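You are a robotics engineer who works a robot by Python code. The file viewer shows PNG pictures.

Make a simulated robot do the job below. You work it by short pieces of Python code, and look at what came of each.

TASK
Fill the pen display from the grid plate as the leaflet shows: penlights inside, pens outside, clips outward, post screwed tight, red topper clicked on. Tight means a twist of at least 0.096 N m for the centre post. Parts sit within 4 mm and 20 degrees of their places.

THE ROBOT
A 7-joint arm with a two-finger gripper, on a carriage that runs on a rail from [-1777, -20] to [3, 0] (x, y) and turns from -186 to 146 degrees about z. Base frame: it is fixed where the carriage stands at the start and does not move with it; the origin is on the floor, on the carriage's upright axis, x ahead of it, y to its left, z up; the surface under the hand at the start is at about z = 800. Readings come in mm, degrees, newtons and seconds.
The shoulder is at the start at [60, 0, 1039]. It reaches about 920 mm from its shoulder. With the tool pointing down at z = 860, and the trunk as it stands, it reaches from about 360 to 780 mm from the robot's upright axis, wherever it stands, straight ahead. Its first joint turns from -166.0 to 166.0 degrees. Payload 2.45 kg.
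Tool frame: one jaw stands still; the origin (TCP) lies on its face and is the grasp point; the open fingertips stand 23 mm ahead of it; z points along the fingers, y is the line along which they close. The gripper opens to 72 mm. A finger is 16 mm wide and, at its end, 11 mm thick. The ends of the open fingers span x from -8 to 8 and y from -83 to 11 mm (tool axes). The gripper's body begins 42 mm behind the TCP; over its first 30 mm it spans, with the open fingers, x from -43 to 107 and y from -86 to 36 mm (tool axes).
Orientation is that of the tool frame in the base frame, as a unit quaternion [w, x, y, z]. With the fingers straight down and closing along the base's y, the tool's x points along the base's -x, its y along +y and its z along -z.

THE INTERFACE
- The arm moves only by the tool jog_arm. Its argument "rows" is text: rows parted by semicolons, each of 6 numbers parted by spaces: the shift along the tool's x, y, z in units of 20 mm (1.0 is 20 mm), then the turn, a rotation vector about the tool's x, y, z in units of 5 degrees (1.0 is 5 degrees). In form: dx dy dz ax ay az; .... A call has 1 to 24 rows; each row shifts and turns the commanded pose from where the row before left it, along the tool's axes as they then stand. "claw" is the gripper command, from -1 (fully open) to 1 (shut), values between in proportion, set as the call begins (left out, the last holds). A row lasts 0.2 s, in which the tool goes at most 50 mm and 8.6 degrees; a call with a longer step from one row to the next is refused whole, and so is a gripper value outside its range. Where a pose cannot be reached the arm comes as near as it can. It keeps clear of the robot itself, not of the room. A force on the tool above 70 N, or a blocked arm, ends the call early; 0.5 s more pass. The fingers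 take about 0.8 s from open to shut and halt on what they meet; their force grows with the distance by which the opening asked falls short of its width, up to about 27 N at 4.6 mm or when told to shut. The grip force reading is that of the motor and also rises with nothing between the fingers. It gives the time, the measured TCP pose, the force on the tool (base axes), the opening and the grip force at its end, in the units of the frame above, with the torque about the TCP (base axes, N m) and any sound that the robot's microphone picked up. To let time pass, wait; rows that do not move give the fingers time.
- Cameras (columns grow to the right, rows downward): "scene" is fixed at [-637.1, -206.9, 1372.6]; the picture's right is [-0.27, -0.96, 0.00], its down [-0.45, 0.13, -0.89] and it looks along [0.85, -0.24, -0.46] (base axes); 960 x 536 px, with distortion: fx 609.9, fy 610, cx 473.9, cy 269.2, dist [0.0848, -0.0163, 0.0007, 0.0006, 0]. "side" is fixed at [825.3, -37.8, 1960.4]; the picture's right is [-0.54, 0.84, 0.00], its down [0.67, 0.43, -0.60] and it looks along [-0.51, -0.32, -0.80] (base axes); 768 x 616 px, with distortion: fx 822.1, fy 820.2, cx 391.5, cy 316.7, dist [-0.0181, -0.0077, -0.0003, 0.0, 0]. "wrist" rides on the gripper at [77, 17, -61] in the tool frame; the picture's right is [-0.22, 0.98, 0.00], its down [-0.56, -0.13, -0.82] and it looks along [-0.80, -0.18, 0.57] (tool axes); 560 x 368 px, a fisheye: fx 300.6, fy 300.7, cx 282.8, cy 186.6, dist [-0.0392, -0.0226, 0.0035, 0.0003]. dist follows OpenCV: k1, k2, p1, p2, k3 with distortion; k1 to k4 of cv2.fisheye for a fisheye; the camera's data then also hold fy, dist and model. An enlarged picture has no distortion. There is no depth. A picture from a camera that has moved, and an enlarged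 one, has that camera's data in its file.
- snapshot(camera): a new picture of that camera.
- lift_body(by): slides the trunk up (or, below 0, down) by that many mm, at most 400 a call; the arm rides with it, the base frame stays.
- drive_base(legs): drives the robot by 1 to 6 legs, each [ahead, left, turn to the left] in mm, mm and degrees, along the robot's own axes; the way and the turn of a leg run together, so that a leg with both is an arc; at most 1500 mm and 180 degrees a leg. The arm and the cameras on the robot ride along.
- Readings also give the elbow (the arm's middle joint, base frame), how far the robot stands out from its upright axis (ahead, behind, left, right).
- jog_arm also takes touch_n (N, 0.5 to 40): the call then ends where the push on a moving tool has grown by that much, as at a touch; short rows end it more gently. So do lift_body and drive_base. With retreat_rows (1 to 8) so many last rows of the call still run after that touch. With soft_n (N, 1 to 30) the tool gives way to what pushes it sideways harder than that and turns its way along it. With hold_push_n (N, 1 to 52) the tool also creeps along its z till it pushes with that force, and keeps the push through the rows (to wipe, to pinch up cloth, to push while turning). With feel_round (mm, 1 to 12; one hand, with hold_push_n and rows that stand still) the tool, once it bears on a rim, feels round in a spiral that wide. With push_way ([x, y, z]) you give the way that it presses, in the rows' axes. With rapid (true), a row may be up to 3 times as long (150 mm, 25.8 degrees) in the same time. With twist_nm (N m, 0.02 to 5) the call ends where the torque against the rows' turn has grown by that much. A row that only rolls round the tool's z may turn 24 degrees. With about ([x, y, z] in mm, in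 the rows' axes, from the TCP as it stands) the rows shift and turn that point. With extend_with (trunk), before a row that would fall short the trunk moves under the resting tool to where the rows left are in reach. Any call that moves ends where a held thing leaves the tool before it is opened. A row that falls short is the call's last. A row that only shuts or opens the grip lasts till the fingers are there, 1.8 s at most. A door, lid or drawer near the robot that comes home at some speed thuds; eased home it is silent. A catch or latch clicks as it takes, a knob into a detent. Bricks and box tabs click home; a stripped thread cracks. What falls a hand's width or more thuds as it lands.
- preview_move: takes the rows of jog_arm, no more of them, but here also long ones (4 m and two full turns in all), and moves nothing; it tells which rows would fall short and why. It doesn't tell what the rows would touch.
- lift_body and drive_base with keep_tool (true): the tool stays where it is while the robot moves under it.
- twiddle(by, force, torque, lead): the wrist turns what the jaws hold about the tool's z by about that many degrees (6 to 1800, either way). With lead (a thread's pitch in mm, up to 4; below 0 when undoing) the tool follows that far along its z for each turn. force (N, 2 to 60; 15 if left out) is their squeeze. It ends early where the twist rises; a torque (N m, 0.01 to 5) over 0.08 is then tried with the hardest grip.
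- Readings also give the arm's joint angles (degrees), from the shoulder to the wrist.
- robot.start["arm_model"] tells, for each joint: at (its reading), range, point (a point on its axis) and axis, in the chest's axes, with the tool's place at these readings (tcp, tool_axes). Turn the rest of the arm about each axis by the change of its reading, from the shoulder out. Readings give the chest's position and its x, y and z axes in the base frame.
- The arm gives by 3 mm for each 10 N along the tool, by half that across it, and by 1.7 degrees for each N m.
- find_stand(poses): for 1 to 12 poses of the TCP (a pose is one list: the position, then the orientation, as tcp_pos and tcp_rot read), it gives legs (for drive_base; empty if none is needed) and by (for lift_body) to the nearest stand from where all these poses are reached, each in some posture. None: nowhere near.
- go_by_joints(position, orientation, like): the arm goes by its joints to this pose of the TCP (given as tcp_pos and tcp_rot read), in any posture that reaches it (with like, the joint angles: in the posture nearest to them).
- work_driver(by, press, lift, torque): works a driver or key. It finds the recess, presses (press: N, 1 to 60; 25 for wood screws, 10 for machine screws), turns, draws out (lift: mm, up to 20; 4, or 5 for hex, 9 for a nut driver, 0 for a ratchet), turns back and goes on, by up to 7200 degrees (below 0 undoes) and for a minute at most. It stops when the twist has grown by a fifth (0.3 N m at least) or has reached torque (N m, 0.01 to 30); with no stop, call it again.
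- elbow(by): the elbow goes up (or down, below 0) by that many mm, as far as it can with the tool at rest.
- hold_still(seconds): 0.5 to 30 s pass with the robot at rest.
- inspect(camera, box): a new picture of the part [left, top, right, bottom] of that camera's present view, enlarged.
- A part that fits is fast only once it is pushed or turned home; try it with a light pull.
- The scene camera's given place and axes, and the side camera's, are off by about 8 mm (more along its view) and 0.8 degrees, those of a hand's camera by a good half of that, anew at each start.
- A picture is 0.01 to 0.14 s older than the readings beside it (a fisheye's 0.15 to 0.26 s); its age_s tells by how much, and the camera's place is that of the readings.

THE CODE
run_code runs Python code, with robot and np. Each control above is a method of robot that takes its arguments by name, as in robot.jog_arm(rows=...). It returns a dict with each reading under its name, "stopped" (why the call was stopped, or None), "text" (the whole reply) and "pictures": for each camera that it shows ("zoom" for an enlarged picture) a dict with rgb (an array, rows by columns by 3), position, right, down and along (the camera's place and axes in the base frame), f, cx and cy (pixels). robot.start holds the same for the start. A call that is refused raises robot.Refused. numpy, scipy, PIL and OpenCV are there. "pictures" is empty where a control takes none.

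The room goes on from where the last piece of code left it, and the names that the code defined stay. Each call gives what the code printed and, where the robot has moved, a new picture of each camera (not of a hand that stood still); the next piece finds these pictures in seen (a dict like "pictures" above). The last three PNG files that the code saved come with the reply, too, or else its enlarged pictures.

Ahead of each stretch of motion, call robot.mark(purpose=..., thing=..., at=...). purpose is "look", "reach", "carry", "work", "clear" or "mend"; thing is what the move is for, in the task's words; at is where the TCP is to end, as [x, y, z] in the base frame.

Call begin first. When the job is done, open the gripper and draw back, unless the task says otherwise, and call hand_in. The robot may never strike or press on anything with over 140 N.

Request:
begin()

```text
The code runs in /workdir/runs/start0.
time_s: 0.0
tcp_pos: [-11.2, -405.6, 1138.5]
tcp_rot: [-0.001, 0.001, 1.0, -0.001]
force: [0.9, -1.8, 1.1]
moment: [-0.02, 0.03, 0.04]
opening: 72.1
grip_force: 0.0
joint angles: [64.0, 12.1, -42.3, 107.5, -11.9, 75.0, -130.7]
elbow: [86.1, -112.8, 1428.5]
trunk travel left (down, up): [-522.0, 68.0]
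robot x, y, heading: [-0.3, -1.4, 0.1]
stands out: [218.0, 1989.0, 218.0, 491.0]
chest position: [-0.4, -0.5, 1038.4]
chest axes: [[1.0, 0.0, 0.0], [0.0, 1.0, 0.0], [0.0, 0.0, 1.0]]
at 0 s; pictures: scene, wrist, side
```

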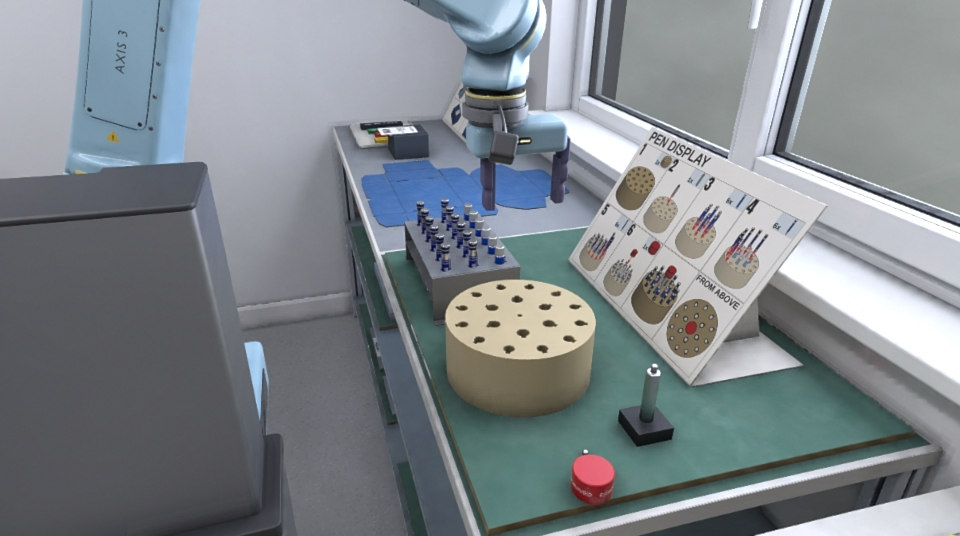

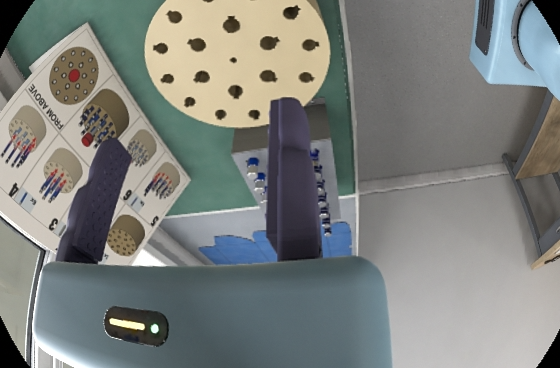

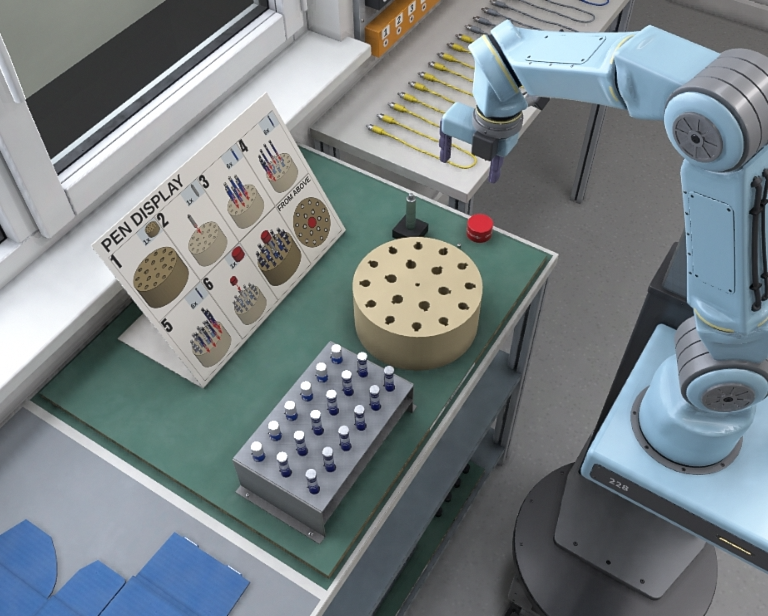

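```python
print(robot.start.keys())
for k,v in robot.start.items():
    if k not in('pictures',): print(k, v)
for k,v in robot.start['pictures'].items():
    print(k,{a:b for a,b in v.items() if a!='rgb'})
from PIL import Image
def zoom(cam,box,name):
    r=robot.inspect(camera=cam,box=box)
    p=r['pictures']['zoom']
    Image.fromarray(p['rgb']).save(name)
    print(name,p['rgb'].shape,{a:b for a,b in p.items() if a!='rgb'})
    return p
z1=zoom('scene',[560,120,835,390],'z1.png')
z2=zoom('side',[85,85,355,395],'z2.png')
z3=zoom('side',[225,330,425,545],'z3.png')
```

```text
dict_keys(['stopped', 'text', 'time_s', 'tcp_pos', 'tcp_rot', 'force', 'moment', 'opening', 'grip_force', 'joint angles', 'elbow', 'trunk travel left (down, up)', 'robot x, y, heading', 'stands out', 'chest position', 'chest axes', 'pictures', 'arm_model'])
stopped None
text time_s: 0.0
tcp_pos: [-11.2, -405.6, 1138.5]
tcp_rot: [-0.001, 0.001, 1.0, -0.001]
force: [0.9, -1.8, 1.1]
moment: [-0.02, 0.03, 0.04]
opening: 72.1
grip_force: 0.0
joint angles: [64.0, 12.1, -42.3, 107.5, -11.9, 75.0, -130.7]
elbow: [86.1, -112.8, 1428.5]
trunk travel left (down, up): [-522.0, 68.0]
robot x, y, heading: [-0.3, -1.4, 0.1]
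stands out: [218.0, 1989.0, 218.0, 491.0]
chest position: [-0.4, -0.5, 1038.4]
chest axes: [[1.0, 0.0, 0.0], [0.0, 1.0, 0.0], [0.0, 0.0, 1.0]]
time_s 0.0
tcp_pos [-11.2, -405.6, 1138.5]
tcp_rot [-0.001, 0.001, 1.0, -0.001]
force [0.9, -1.8, 1.1]
moment [-0.02, 0.03, 0.04]
opening 72.1
grip_force 0.0
joint angles [64.0, 12.1, -42.3, 107.5, -11.9, 75.0, -130.7]
elbow [86.1, -112.8, 1428.5]
trunk travel left (down, up) [-522.0, 68.0]
robot x, y, heading [-0.3, -1.4, 0.1]
stands out [218.0, 1989.0, 218.0, 491.0]
chest position [-0.4, -0.5, 1038.4]
chest axes [[1.0, 0.0, 0.0], [0.0, 1.0, 0.0], [0.0, 0.0, 1.0]]
arm_model {'at': [63.97, 12.14, -42.26, 107.52, -11.93, 75.05, -130.66], 'range': [[-164.0, 164.0], [-84.0, 118.0], [-147.0, 147.0], [2.0, 147.0], [-164.0, 164.0], [-164.0, 164.0], [-172.0, 172.0]], 'point': [[60.0, 0.0, -168.4], [60.0, 0.0, 0.0], [71.2, -23.0, 119.0], [86.5, -112.9, 390.8], [55.3, -218.3, 378.8], [-11.1, -404.4, 281.2], [-11.1, -404.5, 211.2]], 'axis': [[0.0, 0.0, -1.0], [0.8986, 0.4388, 0.0], [0.0923, -0.189, 0.9776], [0.9536, -0.2659, -0.1414], [-0.3012, -0.8445, -0.4428], [0.6569, -0.5645, -0.4998], [-0.0002, -0.001, -1.0]], 'slides': [False, False, False, False, False, False, False], 'tcp': [-11.1, -404.6, 99.6], 'tool_axes': [[-1.0, -0.0002, 0.0002], [-0.0002, 1.0, -0.001], [-0.0002, -0.001, -1.0]]}
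scene {'position': array([-637.1, -206.9, 1372.6]), 'right': array([-0.2731, -0.962 ,  0.    ]), 'down': array([-0.4468,  0.1269, -0.8856]), 'along': array([ 0.8519, -0.2419, -0.4644]), 'f': 609.9, 'cx': 473.9, 'cy': 269.2, 'fy': 610.0, 'dist': array([ 0.0848, -0.0163,  0.0007,  0.0006,  0.    ]), 'model': 'radial', 'age_s': 0.125}
wrist {'position': array([ -88.1, -387.5, 1198.2]), 'right': array([ 0.2177,  0.976 , -0.0017]), 'down': array([ 0.561 , -0.1237,  0.8186]), 'along': array([ 0.7987, -0.1791, -0.5744]), 'f': 300.6, 'cx': 282.8, 'cy': 186.6, 'fy': 300.7, 'dist': array([-0.0392, -0.0226,  0.0035,  0.0003]), 'model': 'fisheye', 'age_s': 0.215}
side {'position': array([ 825.3,  -37.8, 1960.4]), 'right': array([-0.5394,  0.842 ,  0.    ]), 'down': array([ 0.6732,  0.4313, -0.6007]), 'along': array([-0.5058, -0.324 , -0.7995]), 'f': 822.1, 'cx': 391.5, 'cy': 316.7, 'fy': 820.2, 'dist': array([-0.0181, -0.0077, -0.0003,  0.    ,  0.    ]), 'model': 'radial', 'age_s': 0.117}
z1.png (538, 960, 3) {'position': array([-637.1, -206.9, 1372.6]), 'right': array([-0.2731, -0.962 ,  0.    ]), 'down': array([-0.4468,  0.1269, -0.8856]), 'along': array([ 0.8519, -0.2419, -0.4644]), 'f': 1221.7, 'cx': 42.2, 'cy': 296.9, 'age_s': 0.125}
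z2.png (614, 768, 3) {'position': array([ 825.3,  -37.8, 1960.4]), 'right': array([-0.5394,  0.842 ,  0.    ]), 'down': array([ 0.6732,  0.4313, -0.6007]), 'along': array([-0.5058, -0.324 , -0.7995]), 'f': 1619.8, 'cx': 723.1, 'cy': 459.3, 'age_s': 0.117}
z3.png (614, 768, 3) {'position': array([ 825.3,  -37.8, 1960.4]), 'right': array([-0.5394,  0.842 ,  0.    ]), 'down': array([ 0.6732,  0.4313, -0.6007]), 'along': array([-0.5058, -0.324 , -0.7995]), 'f': 2337.2, 'cx': 573.5, 'cy': -38.0, 'age_s': 0.117}
at 0 s; pictures: z1.png, z2.png, z3.png
```

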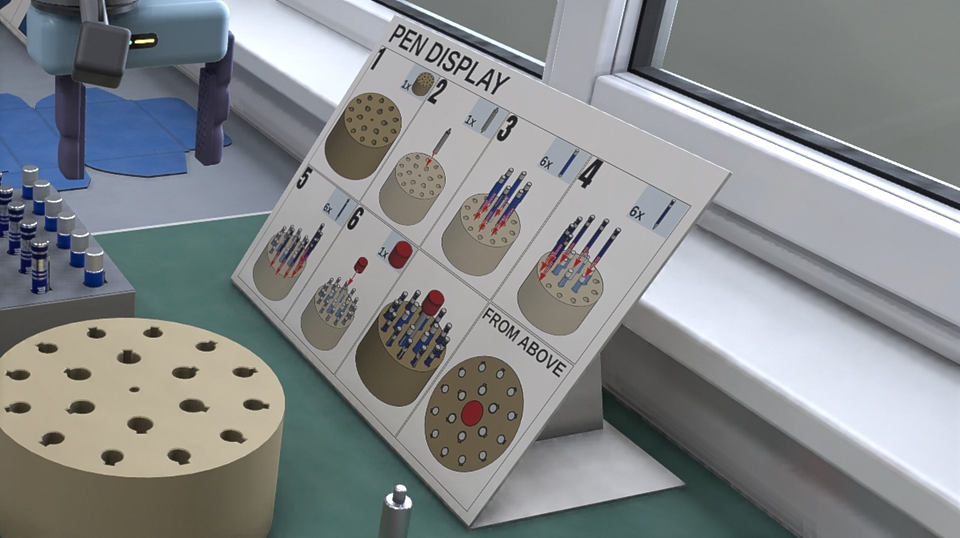

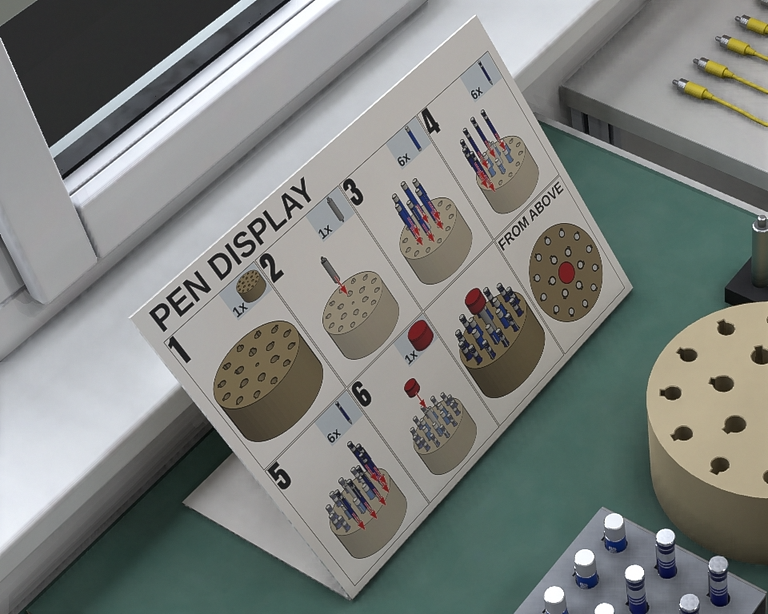

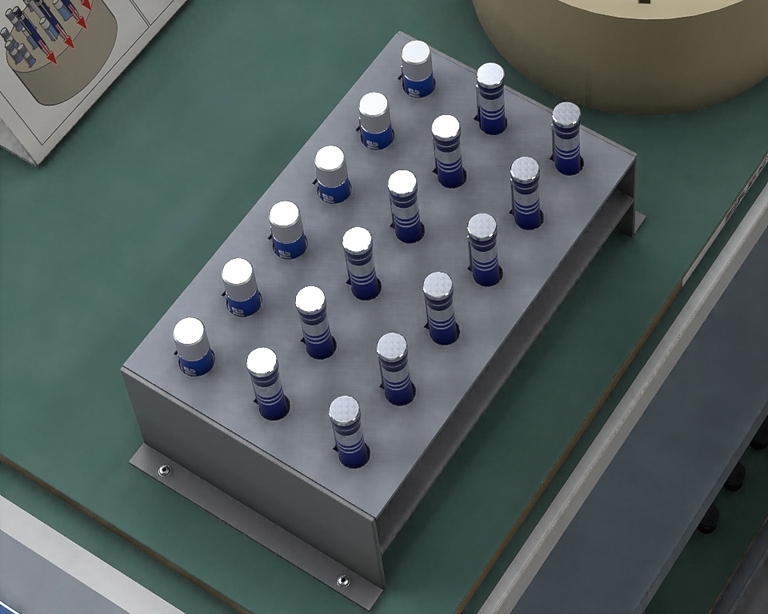

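```python
z1=zoom('scene',[640,150,790,290],'z1.png')
z2=zoom('scene',[570,200,730,370],'z2.png')
z3=zoom('side',[200,110,350,260],'z3.png')
```

```text
z1.png (538, 960, 3) {'position': array([-637.1, -206.9, 1372.6]), 'right': array([-0.2731, -0.962 ,  0.    ]), 'down': array([-0.4468,  0.1269, -0.8856]), 'along': array([ 0.8519, -0.2419, -0.4644]), 'f': 2363.0, 'cx': -438.3, 'cy': 457.6, 'age_s': 0.125}
z2.png (538, 960, 3) {'position': array([-637.1, -206.9, 1372.6]), 'right': array([-0.2731, -0.962 ,  0.    ]), 'down': array([-0.4468,  0.1269, -0.8856]), 'along': array([ 0.8519, -0.2419, -0.4644]), 'f': 1936.7, 'cx': -72.6, 'cy': 219.1, 'age_s': 0.125}
z3.png (614, 768, 3) {'position': array([ 825.3,  -37.8, 1960.4]), 'right': array([-0.5394,  0.842 ,  0.    ]), 'down': array([ 0.6732,  0.4313, -0.6007]), 'along': array([-0.5058, -0.324 , -0.7995]), 'f': 3350.7, 'cx': 859.7, 'cy': 846.1, 'age_s': 0.117}
at 0 s; pictures: z1.png, z2.png, z3.png
```

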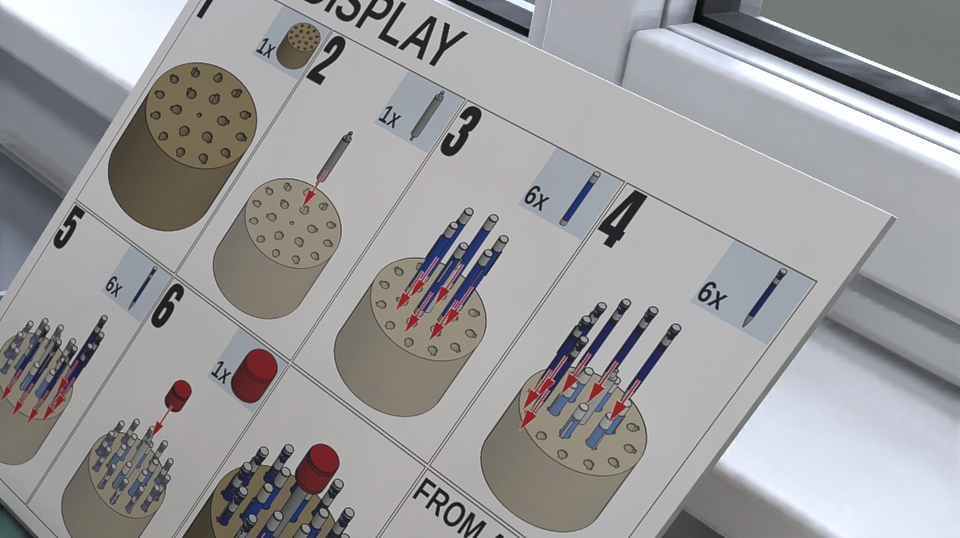

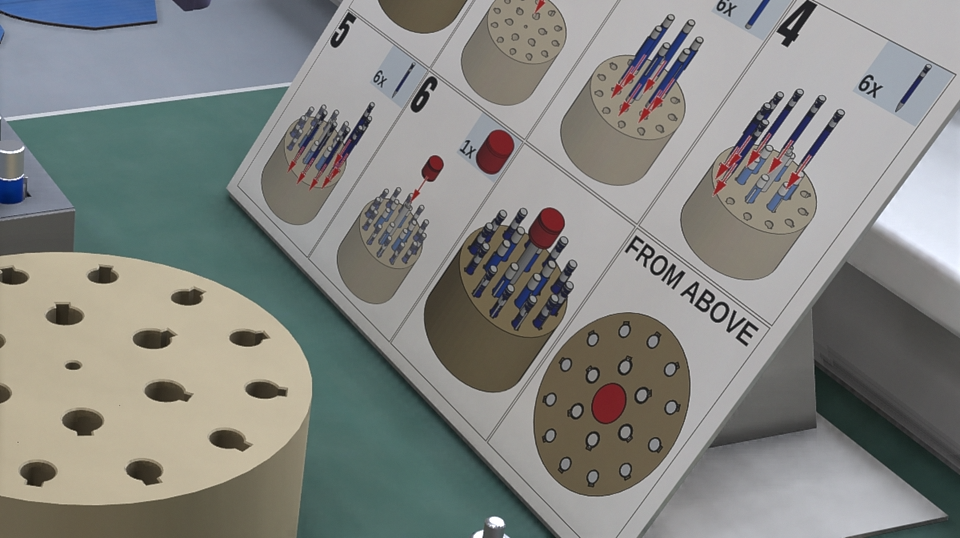

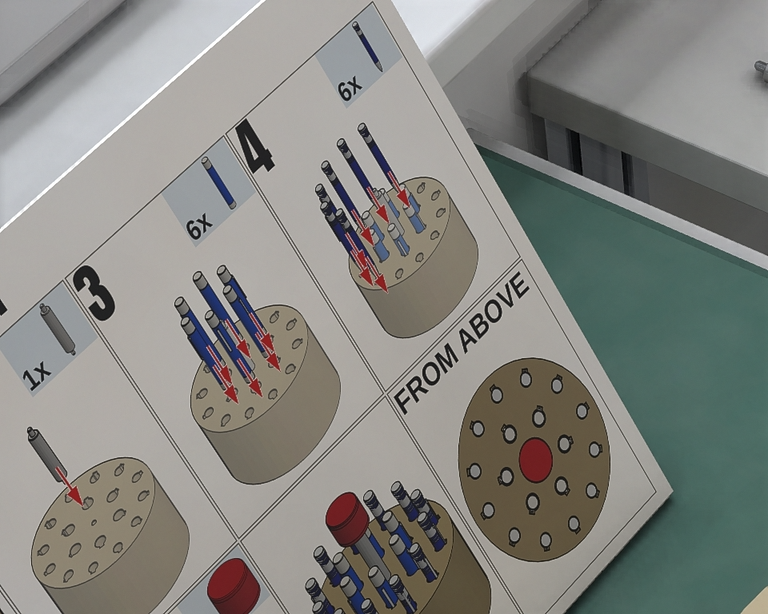

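```python
z4=zoom('side',[345,225,495,375],'z4.png')
z5=zoom('side',[380,180,500,260],'z5.png')
z6=zoom('scene',[555,350,705,515],'z6.png')
```

```text
z4.png (614, 768, 3) {'position': array([ 825.3,  -37.8, 1960.4]), 'right': array([-0.5394,  0.842 ,  0.    ]), 'down': array([ 0.6732,  0.4313, -0.6007]), 'along': array([-0.5058, -0.324 , -0.7995]), 'f': 3358.2, 'cx': 267.4, 'cy': 375.6, 'age_s': 0.117}
z5.png (614, 768, 3) {'position': array([ 825.3,  -37.8, 1960.4]), 'right': array([-0.5394,  0.842 ,  0.    ]), 'down': array([ 0.6732,  0.4313, -0.6007]), 'along': array([-0.5058, -0.324 , -0.7995]), 'f': 5258.7, 'cx': 73.5, 'cy': 927.3, 'age_s': 0.117}
z6.png (538, 960, 3) {'position': array([-637.1, -206.9, 1372.6]), 'right': array([-0.2731, -0.962 ,  0.    ]), 'down': array([-0.4468,  0.1269, -0.8856]), 'along': array([ 0.8519, -0.2419, -0.4644]), 'f': 2019.0, 'cx': -29.6, 'cy': -263.8, 'age_s': 0.125}
at 0 s; pictures: z4.png, z5.png, z6.png
```

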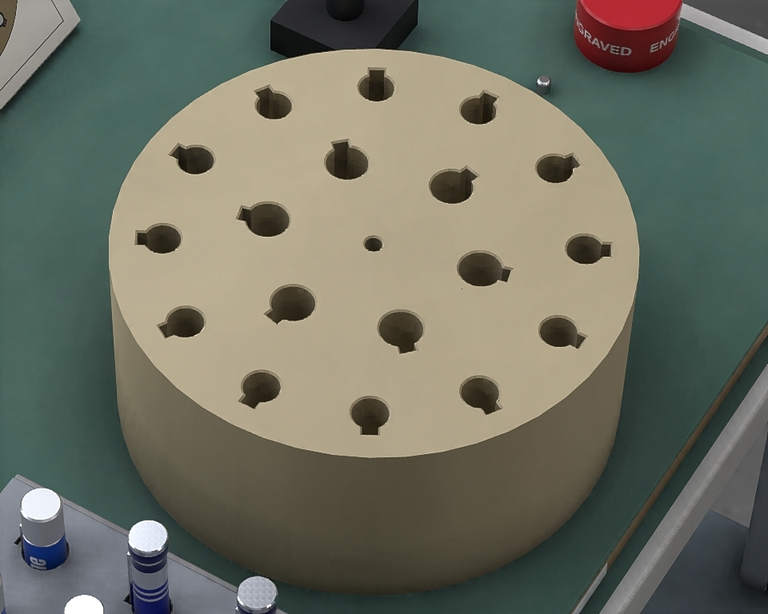

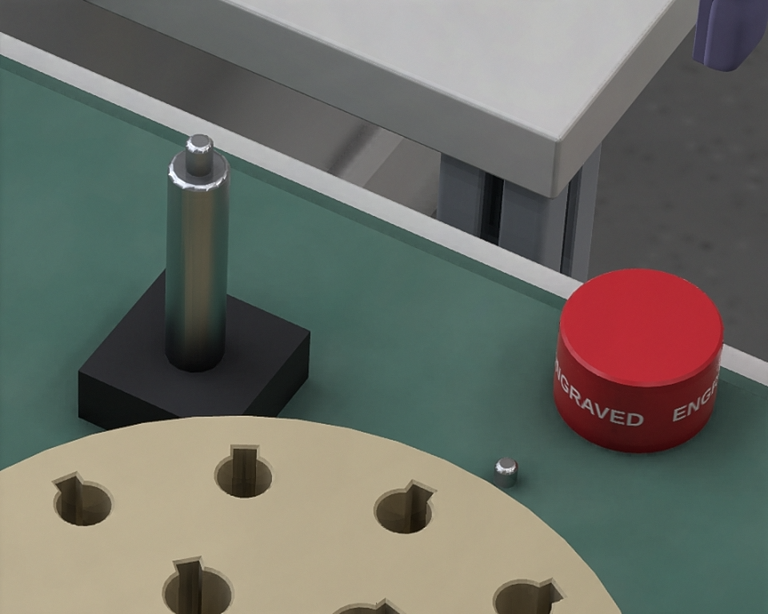

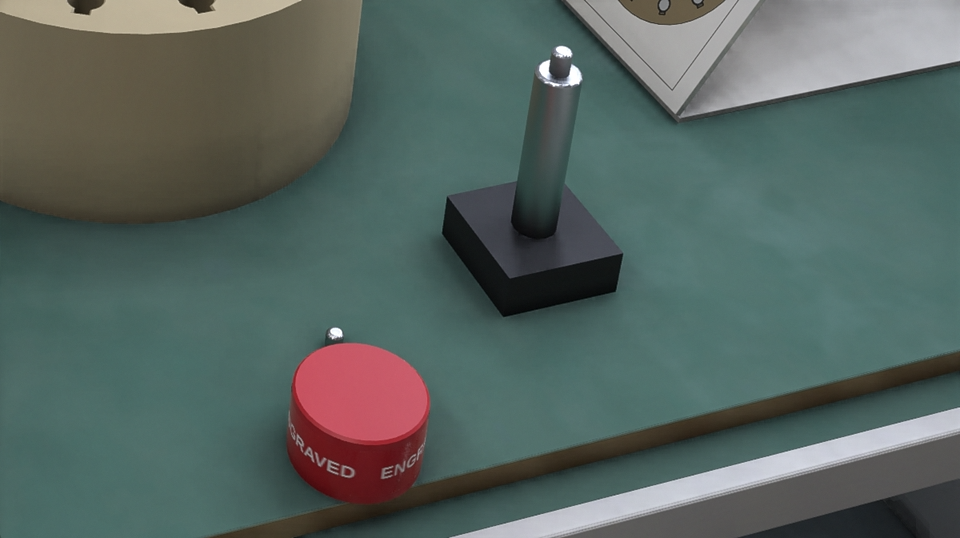

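```python
z7=zoom('scene',[395,190,535,290],'z7.png')
z8=zoom('scene',[435,270,605,420],'z8.png')
z9=zoom('wrist',[130,0,350,140],'z9.png')
```

```text
z7.png (538, 960, 3) {'position': array([-637.1, -206.9, 1372.6]), 'right': array([-0.2731, -0.962 ,  0.    ]), 'down': array([-0.4468,  0.1269, -0.8856]), 'along': array([ 0.8519, -0.2419, -0.4644]), 'f': 3282.7, 'cx': 527.7, 'cy': 425.7, 'age_s': 0.125}
z8.png (538, 960, 3) {'position': array([-637.1, -206.9, 1372.6]), 'right': array([-0.2731, -0.962 ,  0.    ]), 'down': array([-0.4468,  0.1269, -0.8856]), 'along': array([ 0.8519, -0.2419, -0.4644]), 'f': 2198.4, 'cx': 314.6, 'cy': -3.0, 'age_s': 0.125}
z9.png (560, 560, 3) {'position': array([ -88.1, -387.5, 1198.2]), 'right': array([ 0.2177,  0.976 , -0.0017]), 'down': array([ 0.561 , -0.1237,  0.8186]), 'along': array([ 0.7987, -0.1791, -0.5744]), 'f': 578.7, 'cx': 403.1, 'cy': 571.5, 'age_s': 0.215}
at 0 s; pictures: z7.png, z8.png, z9.png
```

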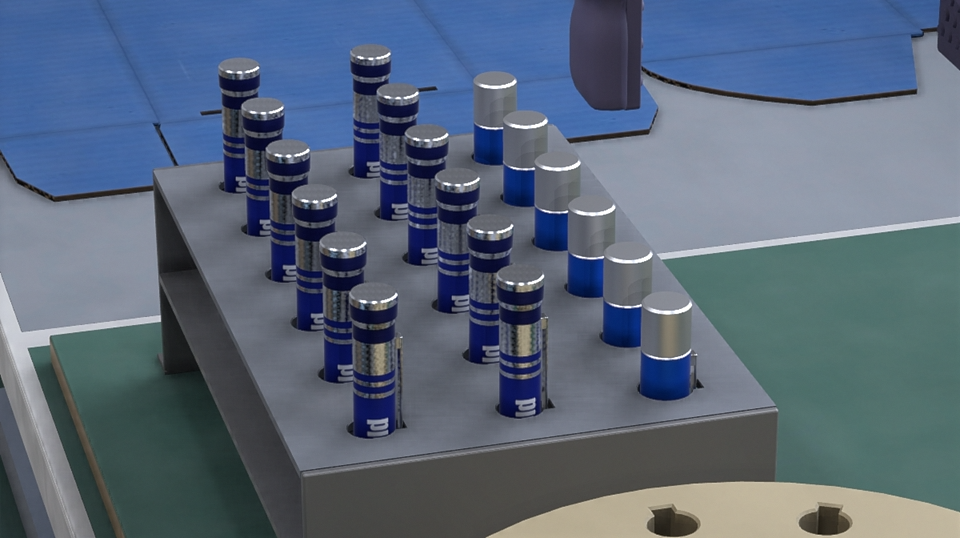

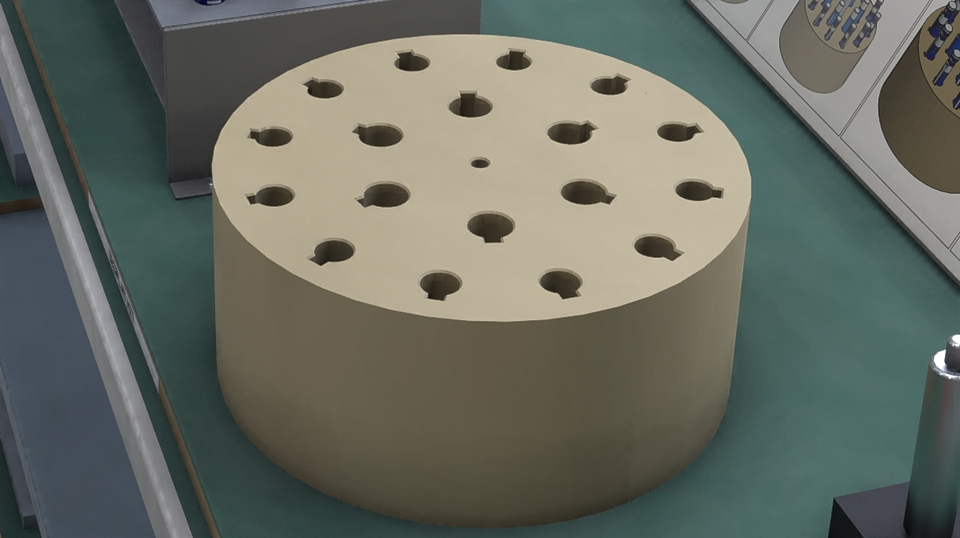

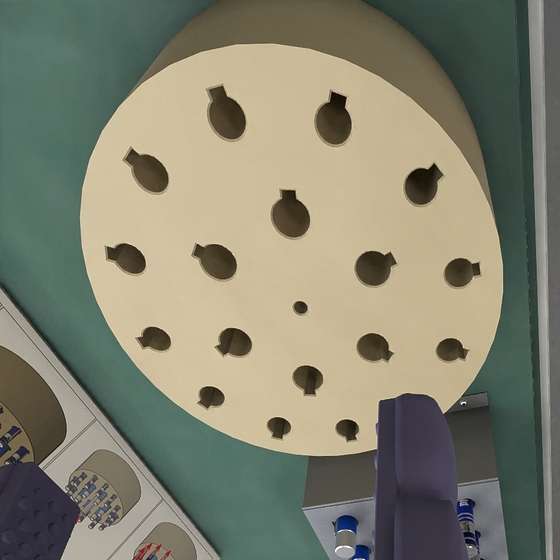

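```python
import cv2, pickle
from scipy.spatial.transform import Rotation as Rot
from scipy.optimize import least_squares
def Z(cam,box,name=None):
    r=robot.inspect(camera=cam,box=[int(b) for b in box])
    p=r['pictures']['zoom']
    if name: Image.fromarray(p['rgb']).save(name)
    return p
def ray(p,u,v):
    d=p['along']+p['right']*(u-p['cx'])/p['f']+p['down']*(v-p['cy'])/p['f']
    return d/np.linalg.norm(d)
def proj(p,X):
    d=np.asarray(X,float)-p['position']
    z=d@p['along']
    return np.stack([p['cx']+p['f']*(d@p['right'])/z,p['cy']+p['f']*(d@p['down'])/z],-1)
def tri(obs):
    A=np.zeros((3,3));b=np.zeros(3)
    for p,u,v in obs:
        d=ray(p,u,v);M=np.eye(3)-np.outer(d,d);A+=M;b+=M@p['position']
    X=np.linalg.solve(A,b)
    res=[np.linalg.norm(np.cross(X-p['position'],ray(p,u,v))) for p,u,v in obs]
    return X,res
def onz(p,u,v,z):
    d=ray(p,u,v);t=(z-p['position'][2])/d[2];return p['position']+t*d
np.set_printoptions(precision=2,suppress=True,linewidth=160)
print('centre',tri([(z4,373,243.5),(z8,480,162.5),(z9,300,308)]))
print('centre',tri([(z4,373,243.5),(z8,480,162.5)]))
print('post top',tri([(z5,199,143),(z6,562,51)]))
print('pin',tri([(z5,506,466),(z6,335,332)]))
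print('topper top',tri([(z5,641,326),(z6,361,392)]))
print('penlight1',tri([(z3b,416,54),(z7,666,302)]) if 0 else '')
za=Z('scene',[560,435,630,510],'za.png')
zb=Z('side',[445,205,505,255],'zb.png')
zc=Z('scene',[610,355,690,450],'zc.png')
```

```text
centre (array([  71.51, -475.99,  898.81]), [np.float64(7.31942066646277), np.float64(2.519372102039476), np.float64(5.131249430138329)])
centre (array([  72.  , -473.29,  898.75]), [np.float64(4.803165117634288), np.float64(4.803165117634057)])
post top (array([ -96.67, -590.05,  906.71]), [np.float64(5.128151188918329), np.float64(5.128151188918192)])
pin (array([-116.97, -495.06,  807.99]), [np.float64(5.388992394103482), np.float64(5.388992394103738)])
topper top (array([-167.55, -479.79,  830.89]), [np.float64(5.101509252156397), np.float64(5.101509252156338)])
penlight1
at 0 s; pictures: za.png, zb.png, zc.png
```

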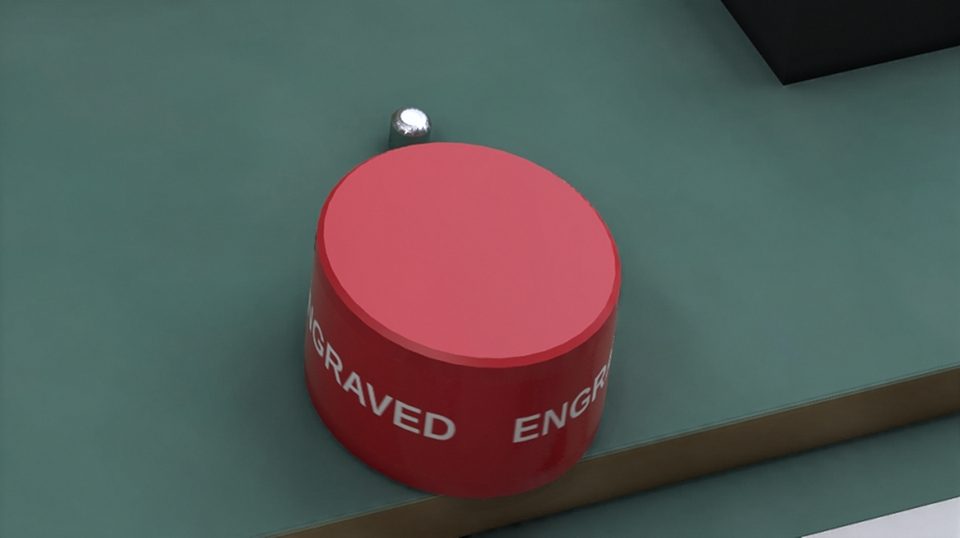

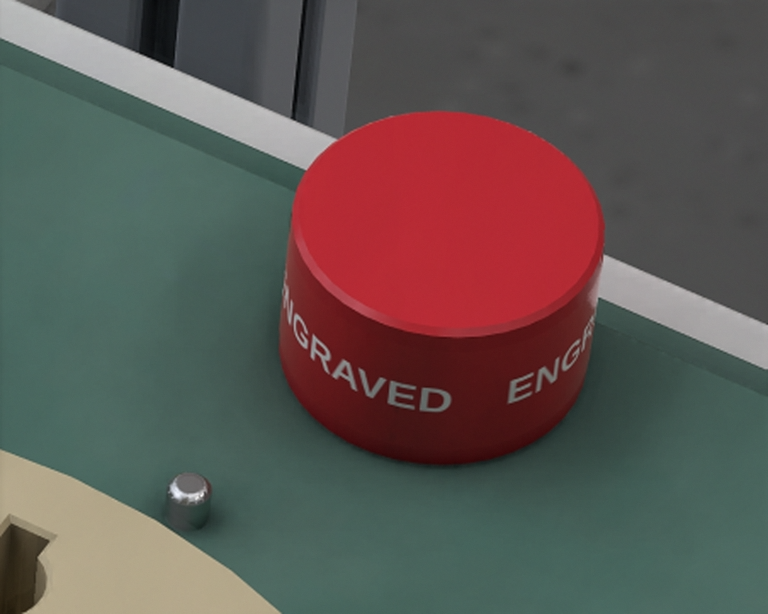

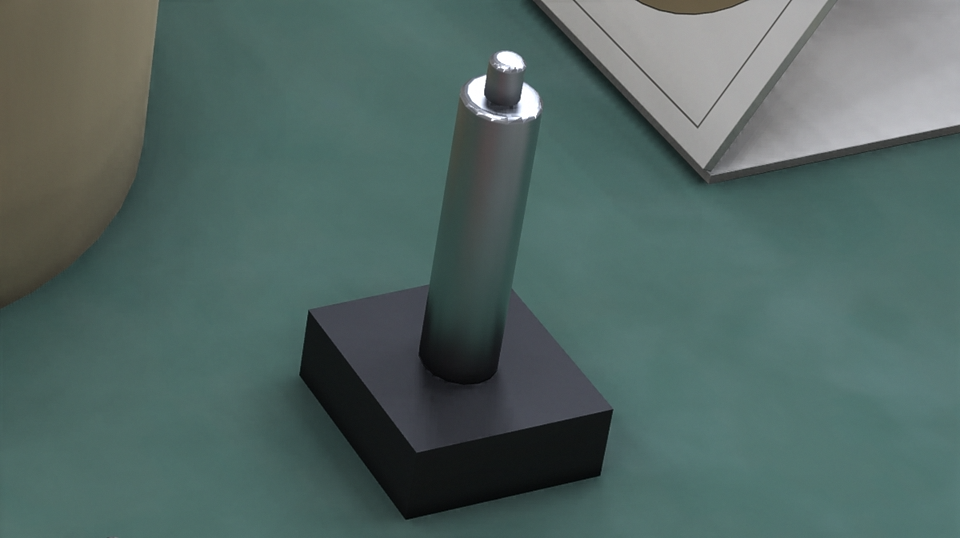

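```python
g1=Z('scene',[455,120,585,220],'g1.png')
g2=Z('side',[425,95,535,195],'g2.png')
g3=Z('scene',[440,60,600,220],'g3.png')
def RT(r):
    q=r['tcp_rot'];return Rot.from_quat([q[1],q[2],q[3],q[0]]).as_matrix(),np.array(r['tcp_pos'],float)
R0,t0=RT(robot.start)
for pt in [[0,0,23],[-8,0,23],[8,0,23],[8,11,23],[-8,11,23],[8,-72,23],[-8,-72,23]]:
    X=t0+R0@pt;print(pt,proj(g1,X),proj(g2,X))
```

```text
[0, 0, 23] [327.26 439.52] [426.01 475.85]
[-8, 0, 23] [316.24 426.42] [410.05 495.2 ]
[8, 0, 23] [338.51 452.87] [441.87 456.62]
[8, 11, 23] [288.43 458.24] [481.73 473.65]
[-8, 11, 23] [267.04 431.59] [450.08 512.45]
[8, -72, 23] [657.16 418.69] [186.6  347.58]
[-8, -72, 23] [629.41 393.52] [153.72 384.72]
at 0 s; pictures: g1.png, g2.png, g3.png
```

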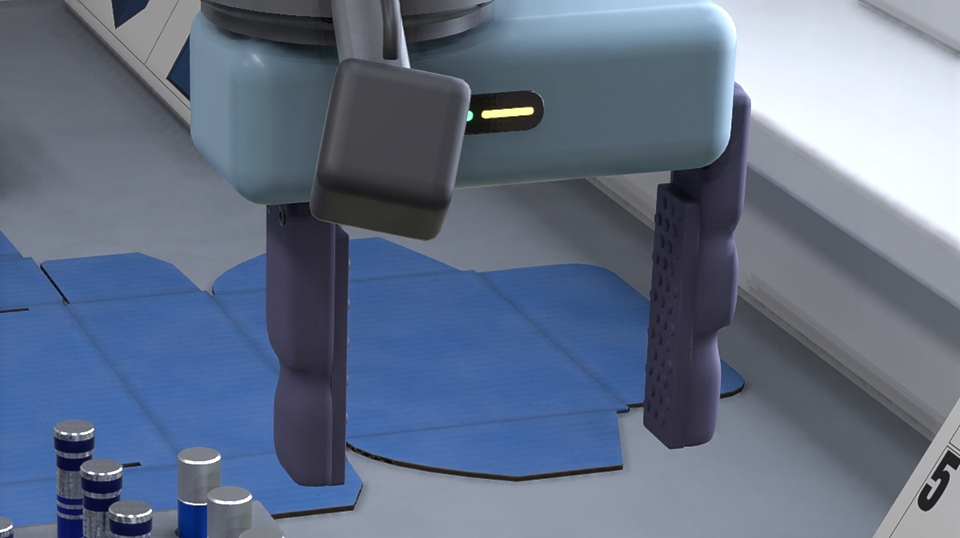

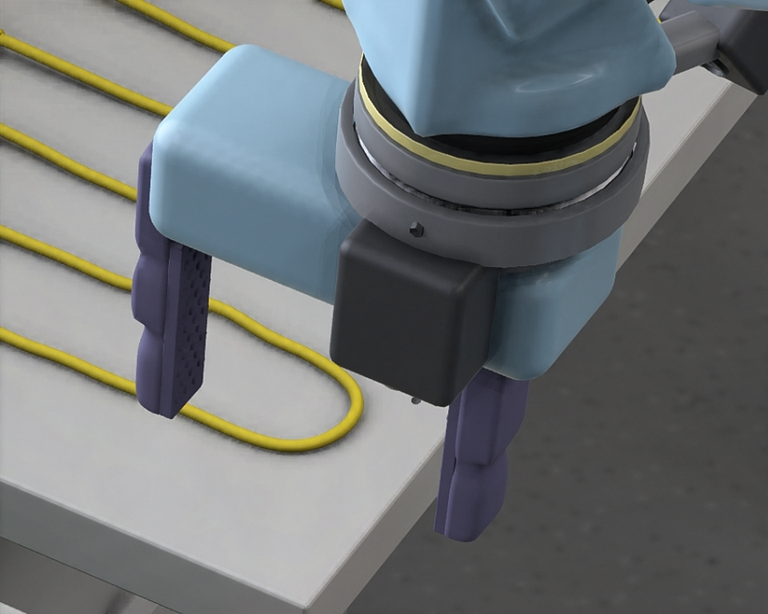

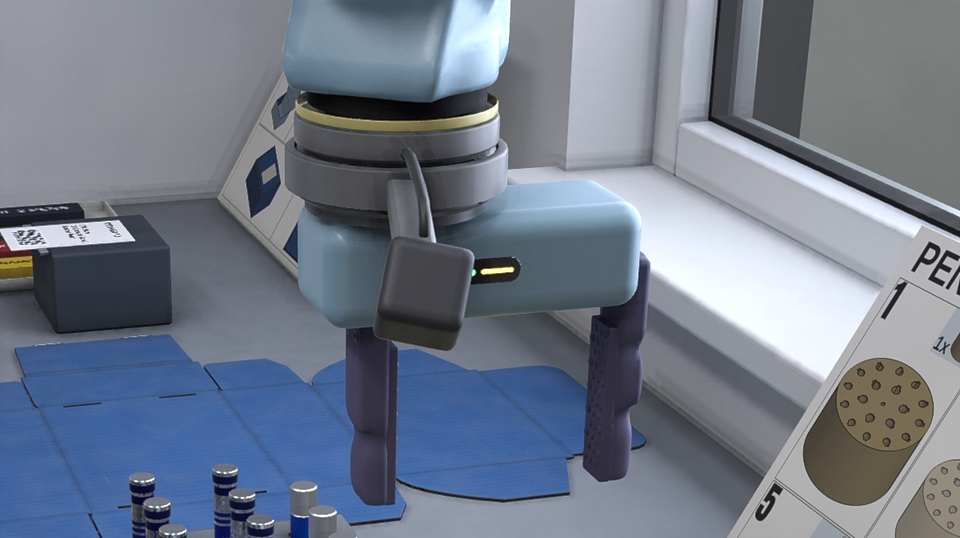

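```python
h1=Z('scene',[470,150,590,215],'h1.png')
h2=Z('side',[430,125,520,190],'h2.png')
h3=Z('wrist',[40,80,340,280],'h3.png')
W0=robot.start['pictures']['wrist']
print(h1['f'],h2['f'],h3['f'])
```

```text
4897.4 7005.1 393.9
at 0 s; pictures: h1.png, h2.png, h3.png
```

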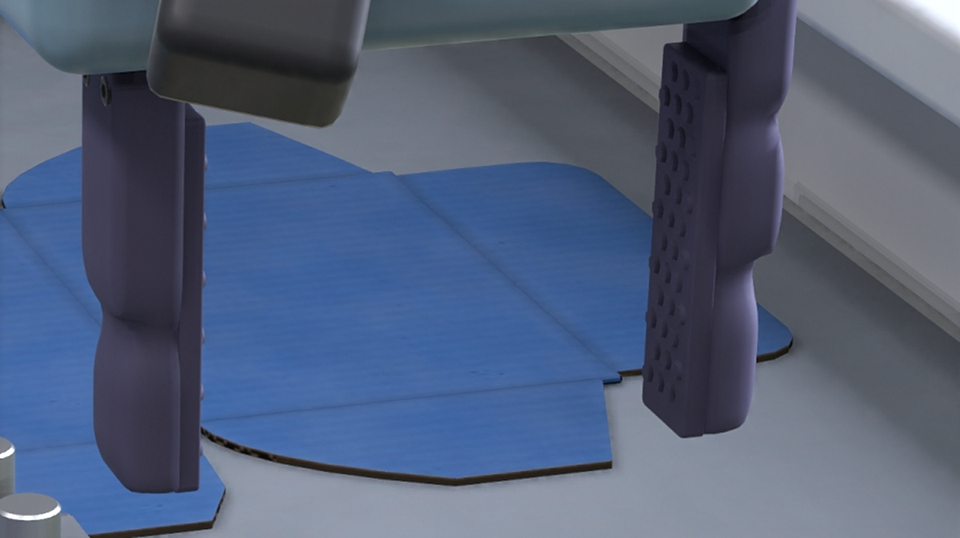

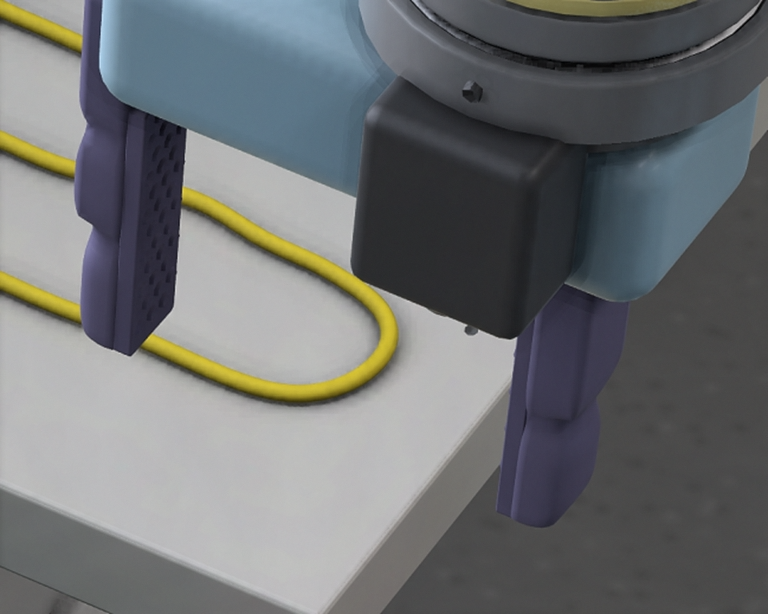

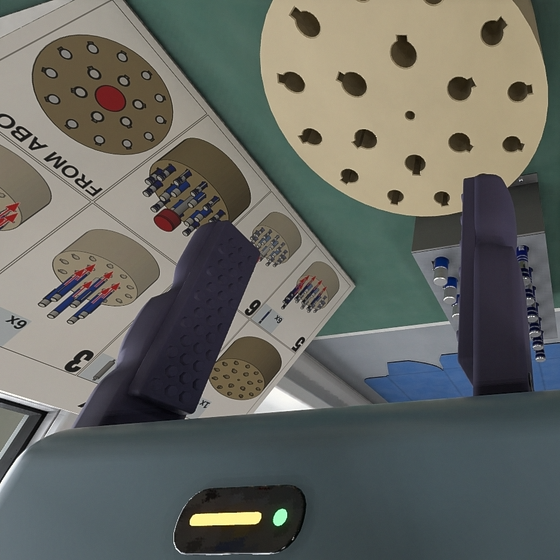

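```python
def rect(p,c,half,z,res=0.1):
    n=int(2*half/res)
    xs=c[0]+(np.arange(n)-(n-1)/2)*res; ys=c[1]-(np.arange(n)-(n-1)/2)*res
    X,Y=np.meshgrid(xs,ys)
    uv=proj(p,np.stack([X,Y,np.full_like(X,z)],-1)).astype(np.float32)
    return cv2.remap(p['rgb'],uv[...,0],uv[...,1],cv2.INTER_CUBIC)
dS=Z('scene',[440,275,600,365]); dD=Z('side',[348,232,488,342]); dW=Z('wrist',[140,0,335,135])
print(dS['f'],dD['f'],dW['f'])
ims=[]
cs={}
for nm,p,(pp,u,v) in [('S',dS,(z8,480,162.5)),('D',dD,(z4,373,243.5)),('W',dW,(z9,300,308))]:
    c=onz(pp,u,v,899);cs[nm]=c;print(c)
    Image.fromarray(rect(p,c,100,899,0.2)).save(f'r{nm}.png')
```

```text
3654.2 4507.4 662.0
[  74.29 -478.65  899.  ]
[  73.93 -468.02  899.  ]
[  71.31 -481.24  899.  ]
at 0 s; pictures: rS.png, rD.png, rW.png
```

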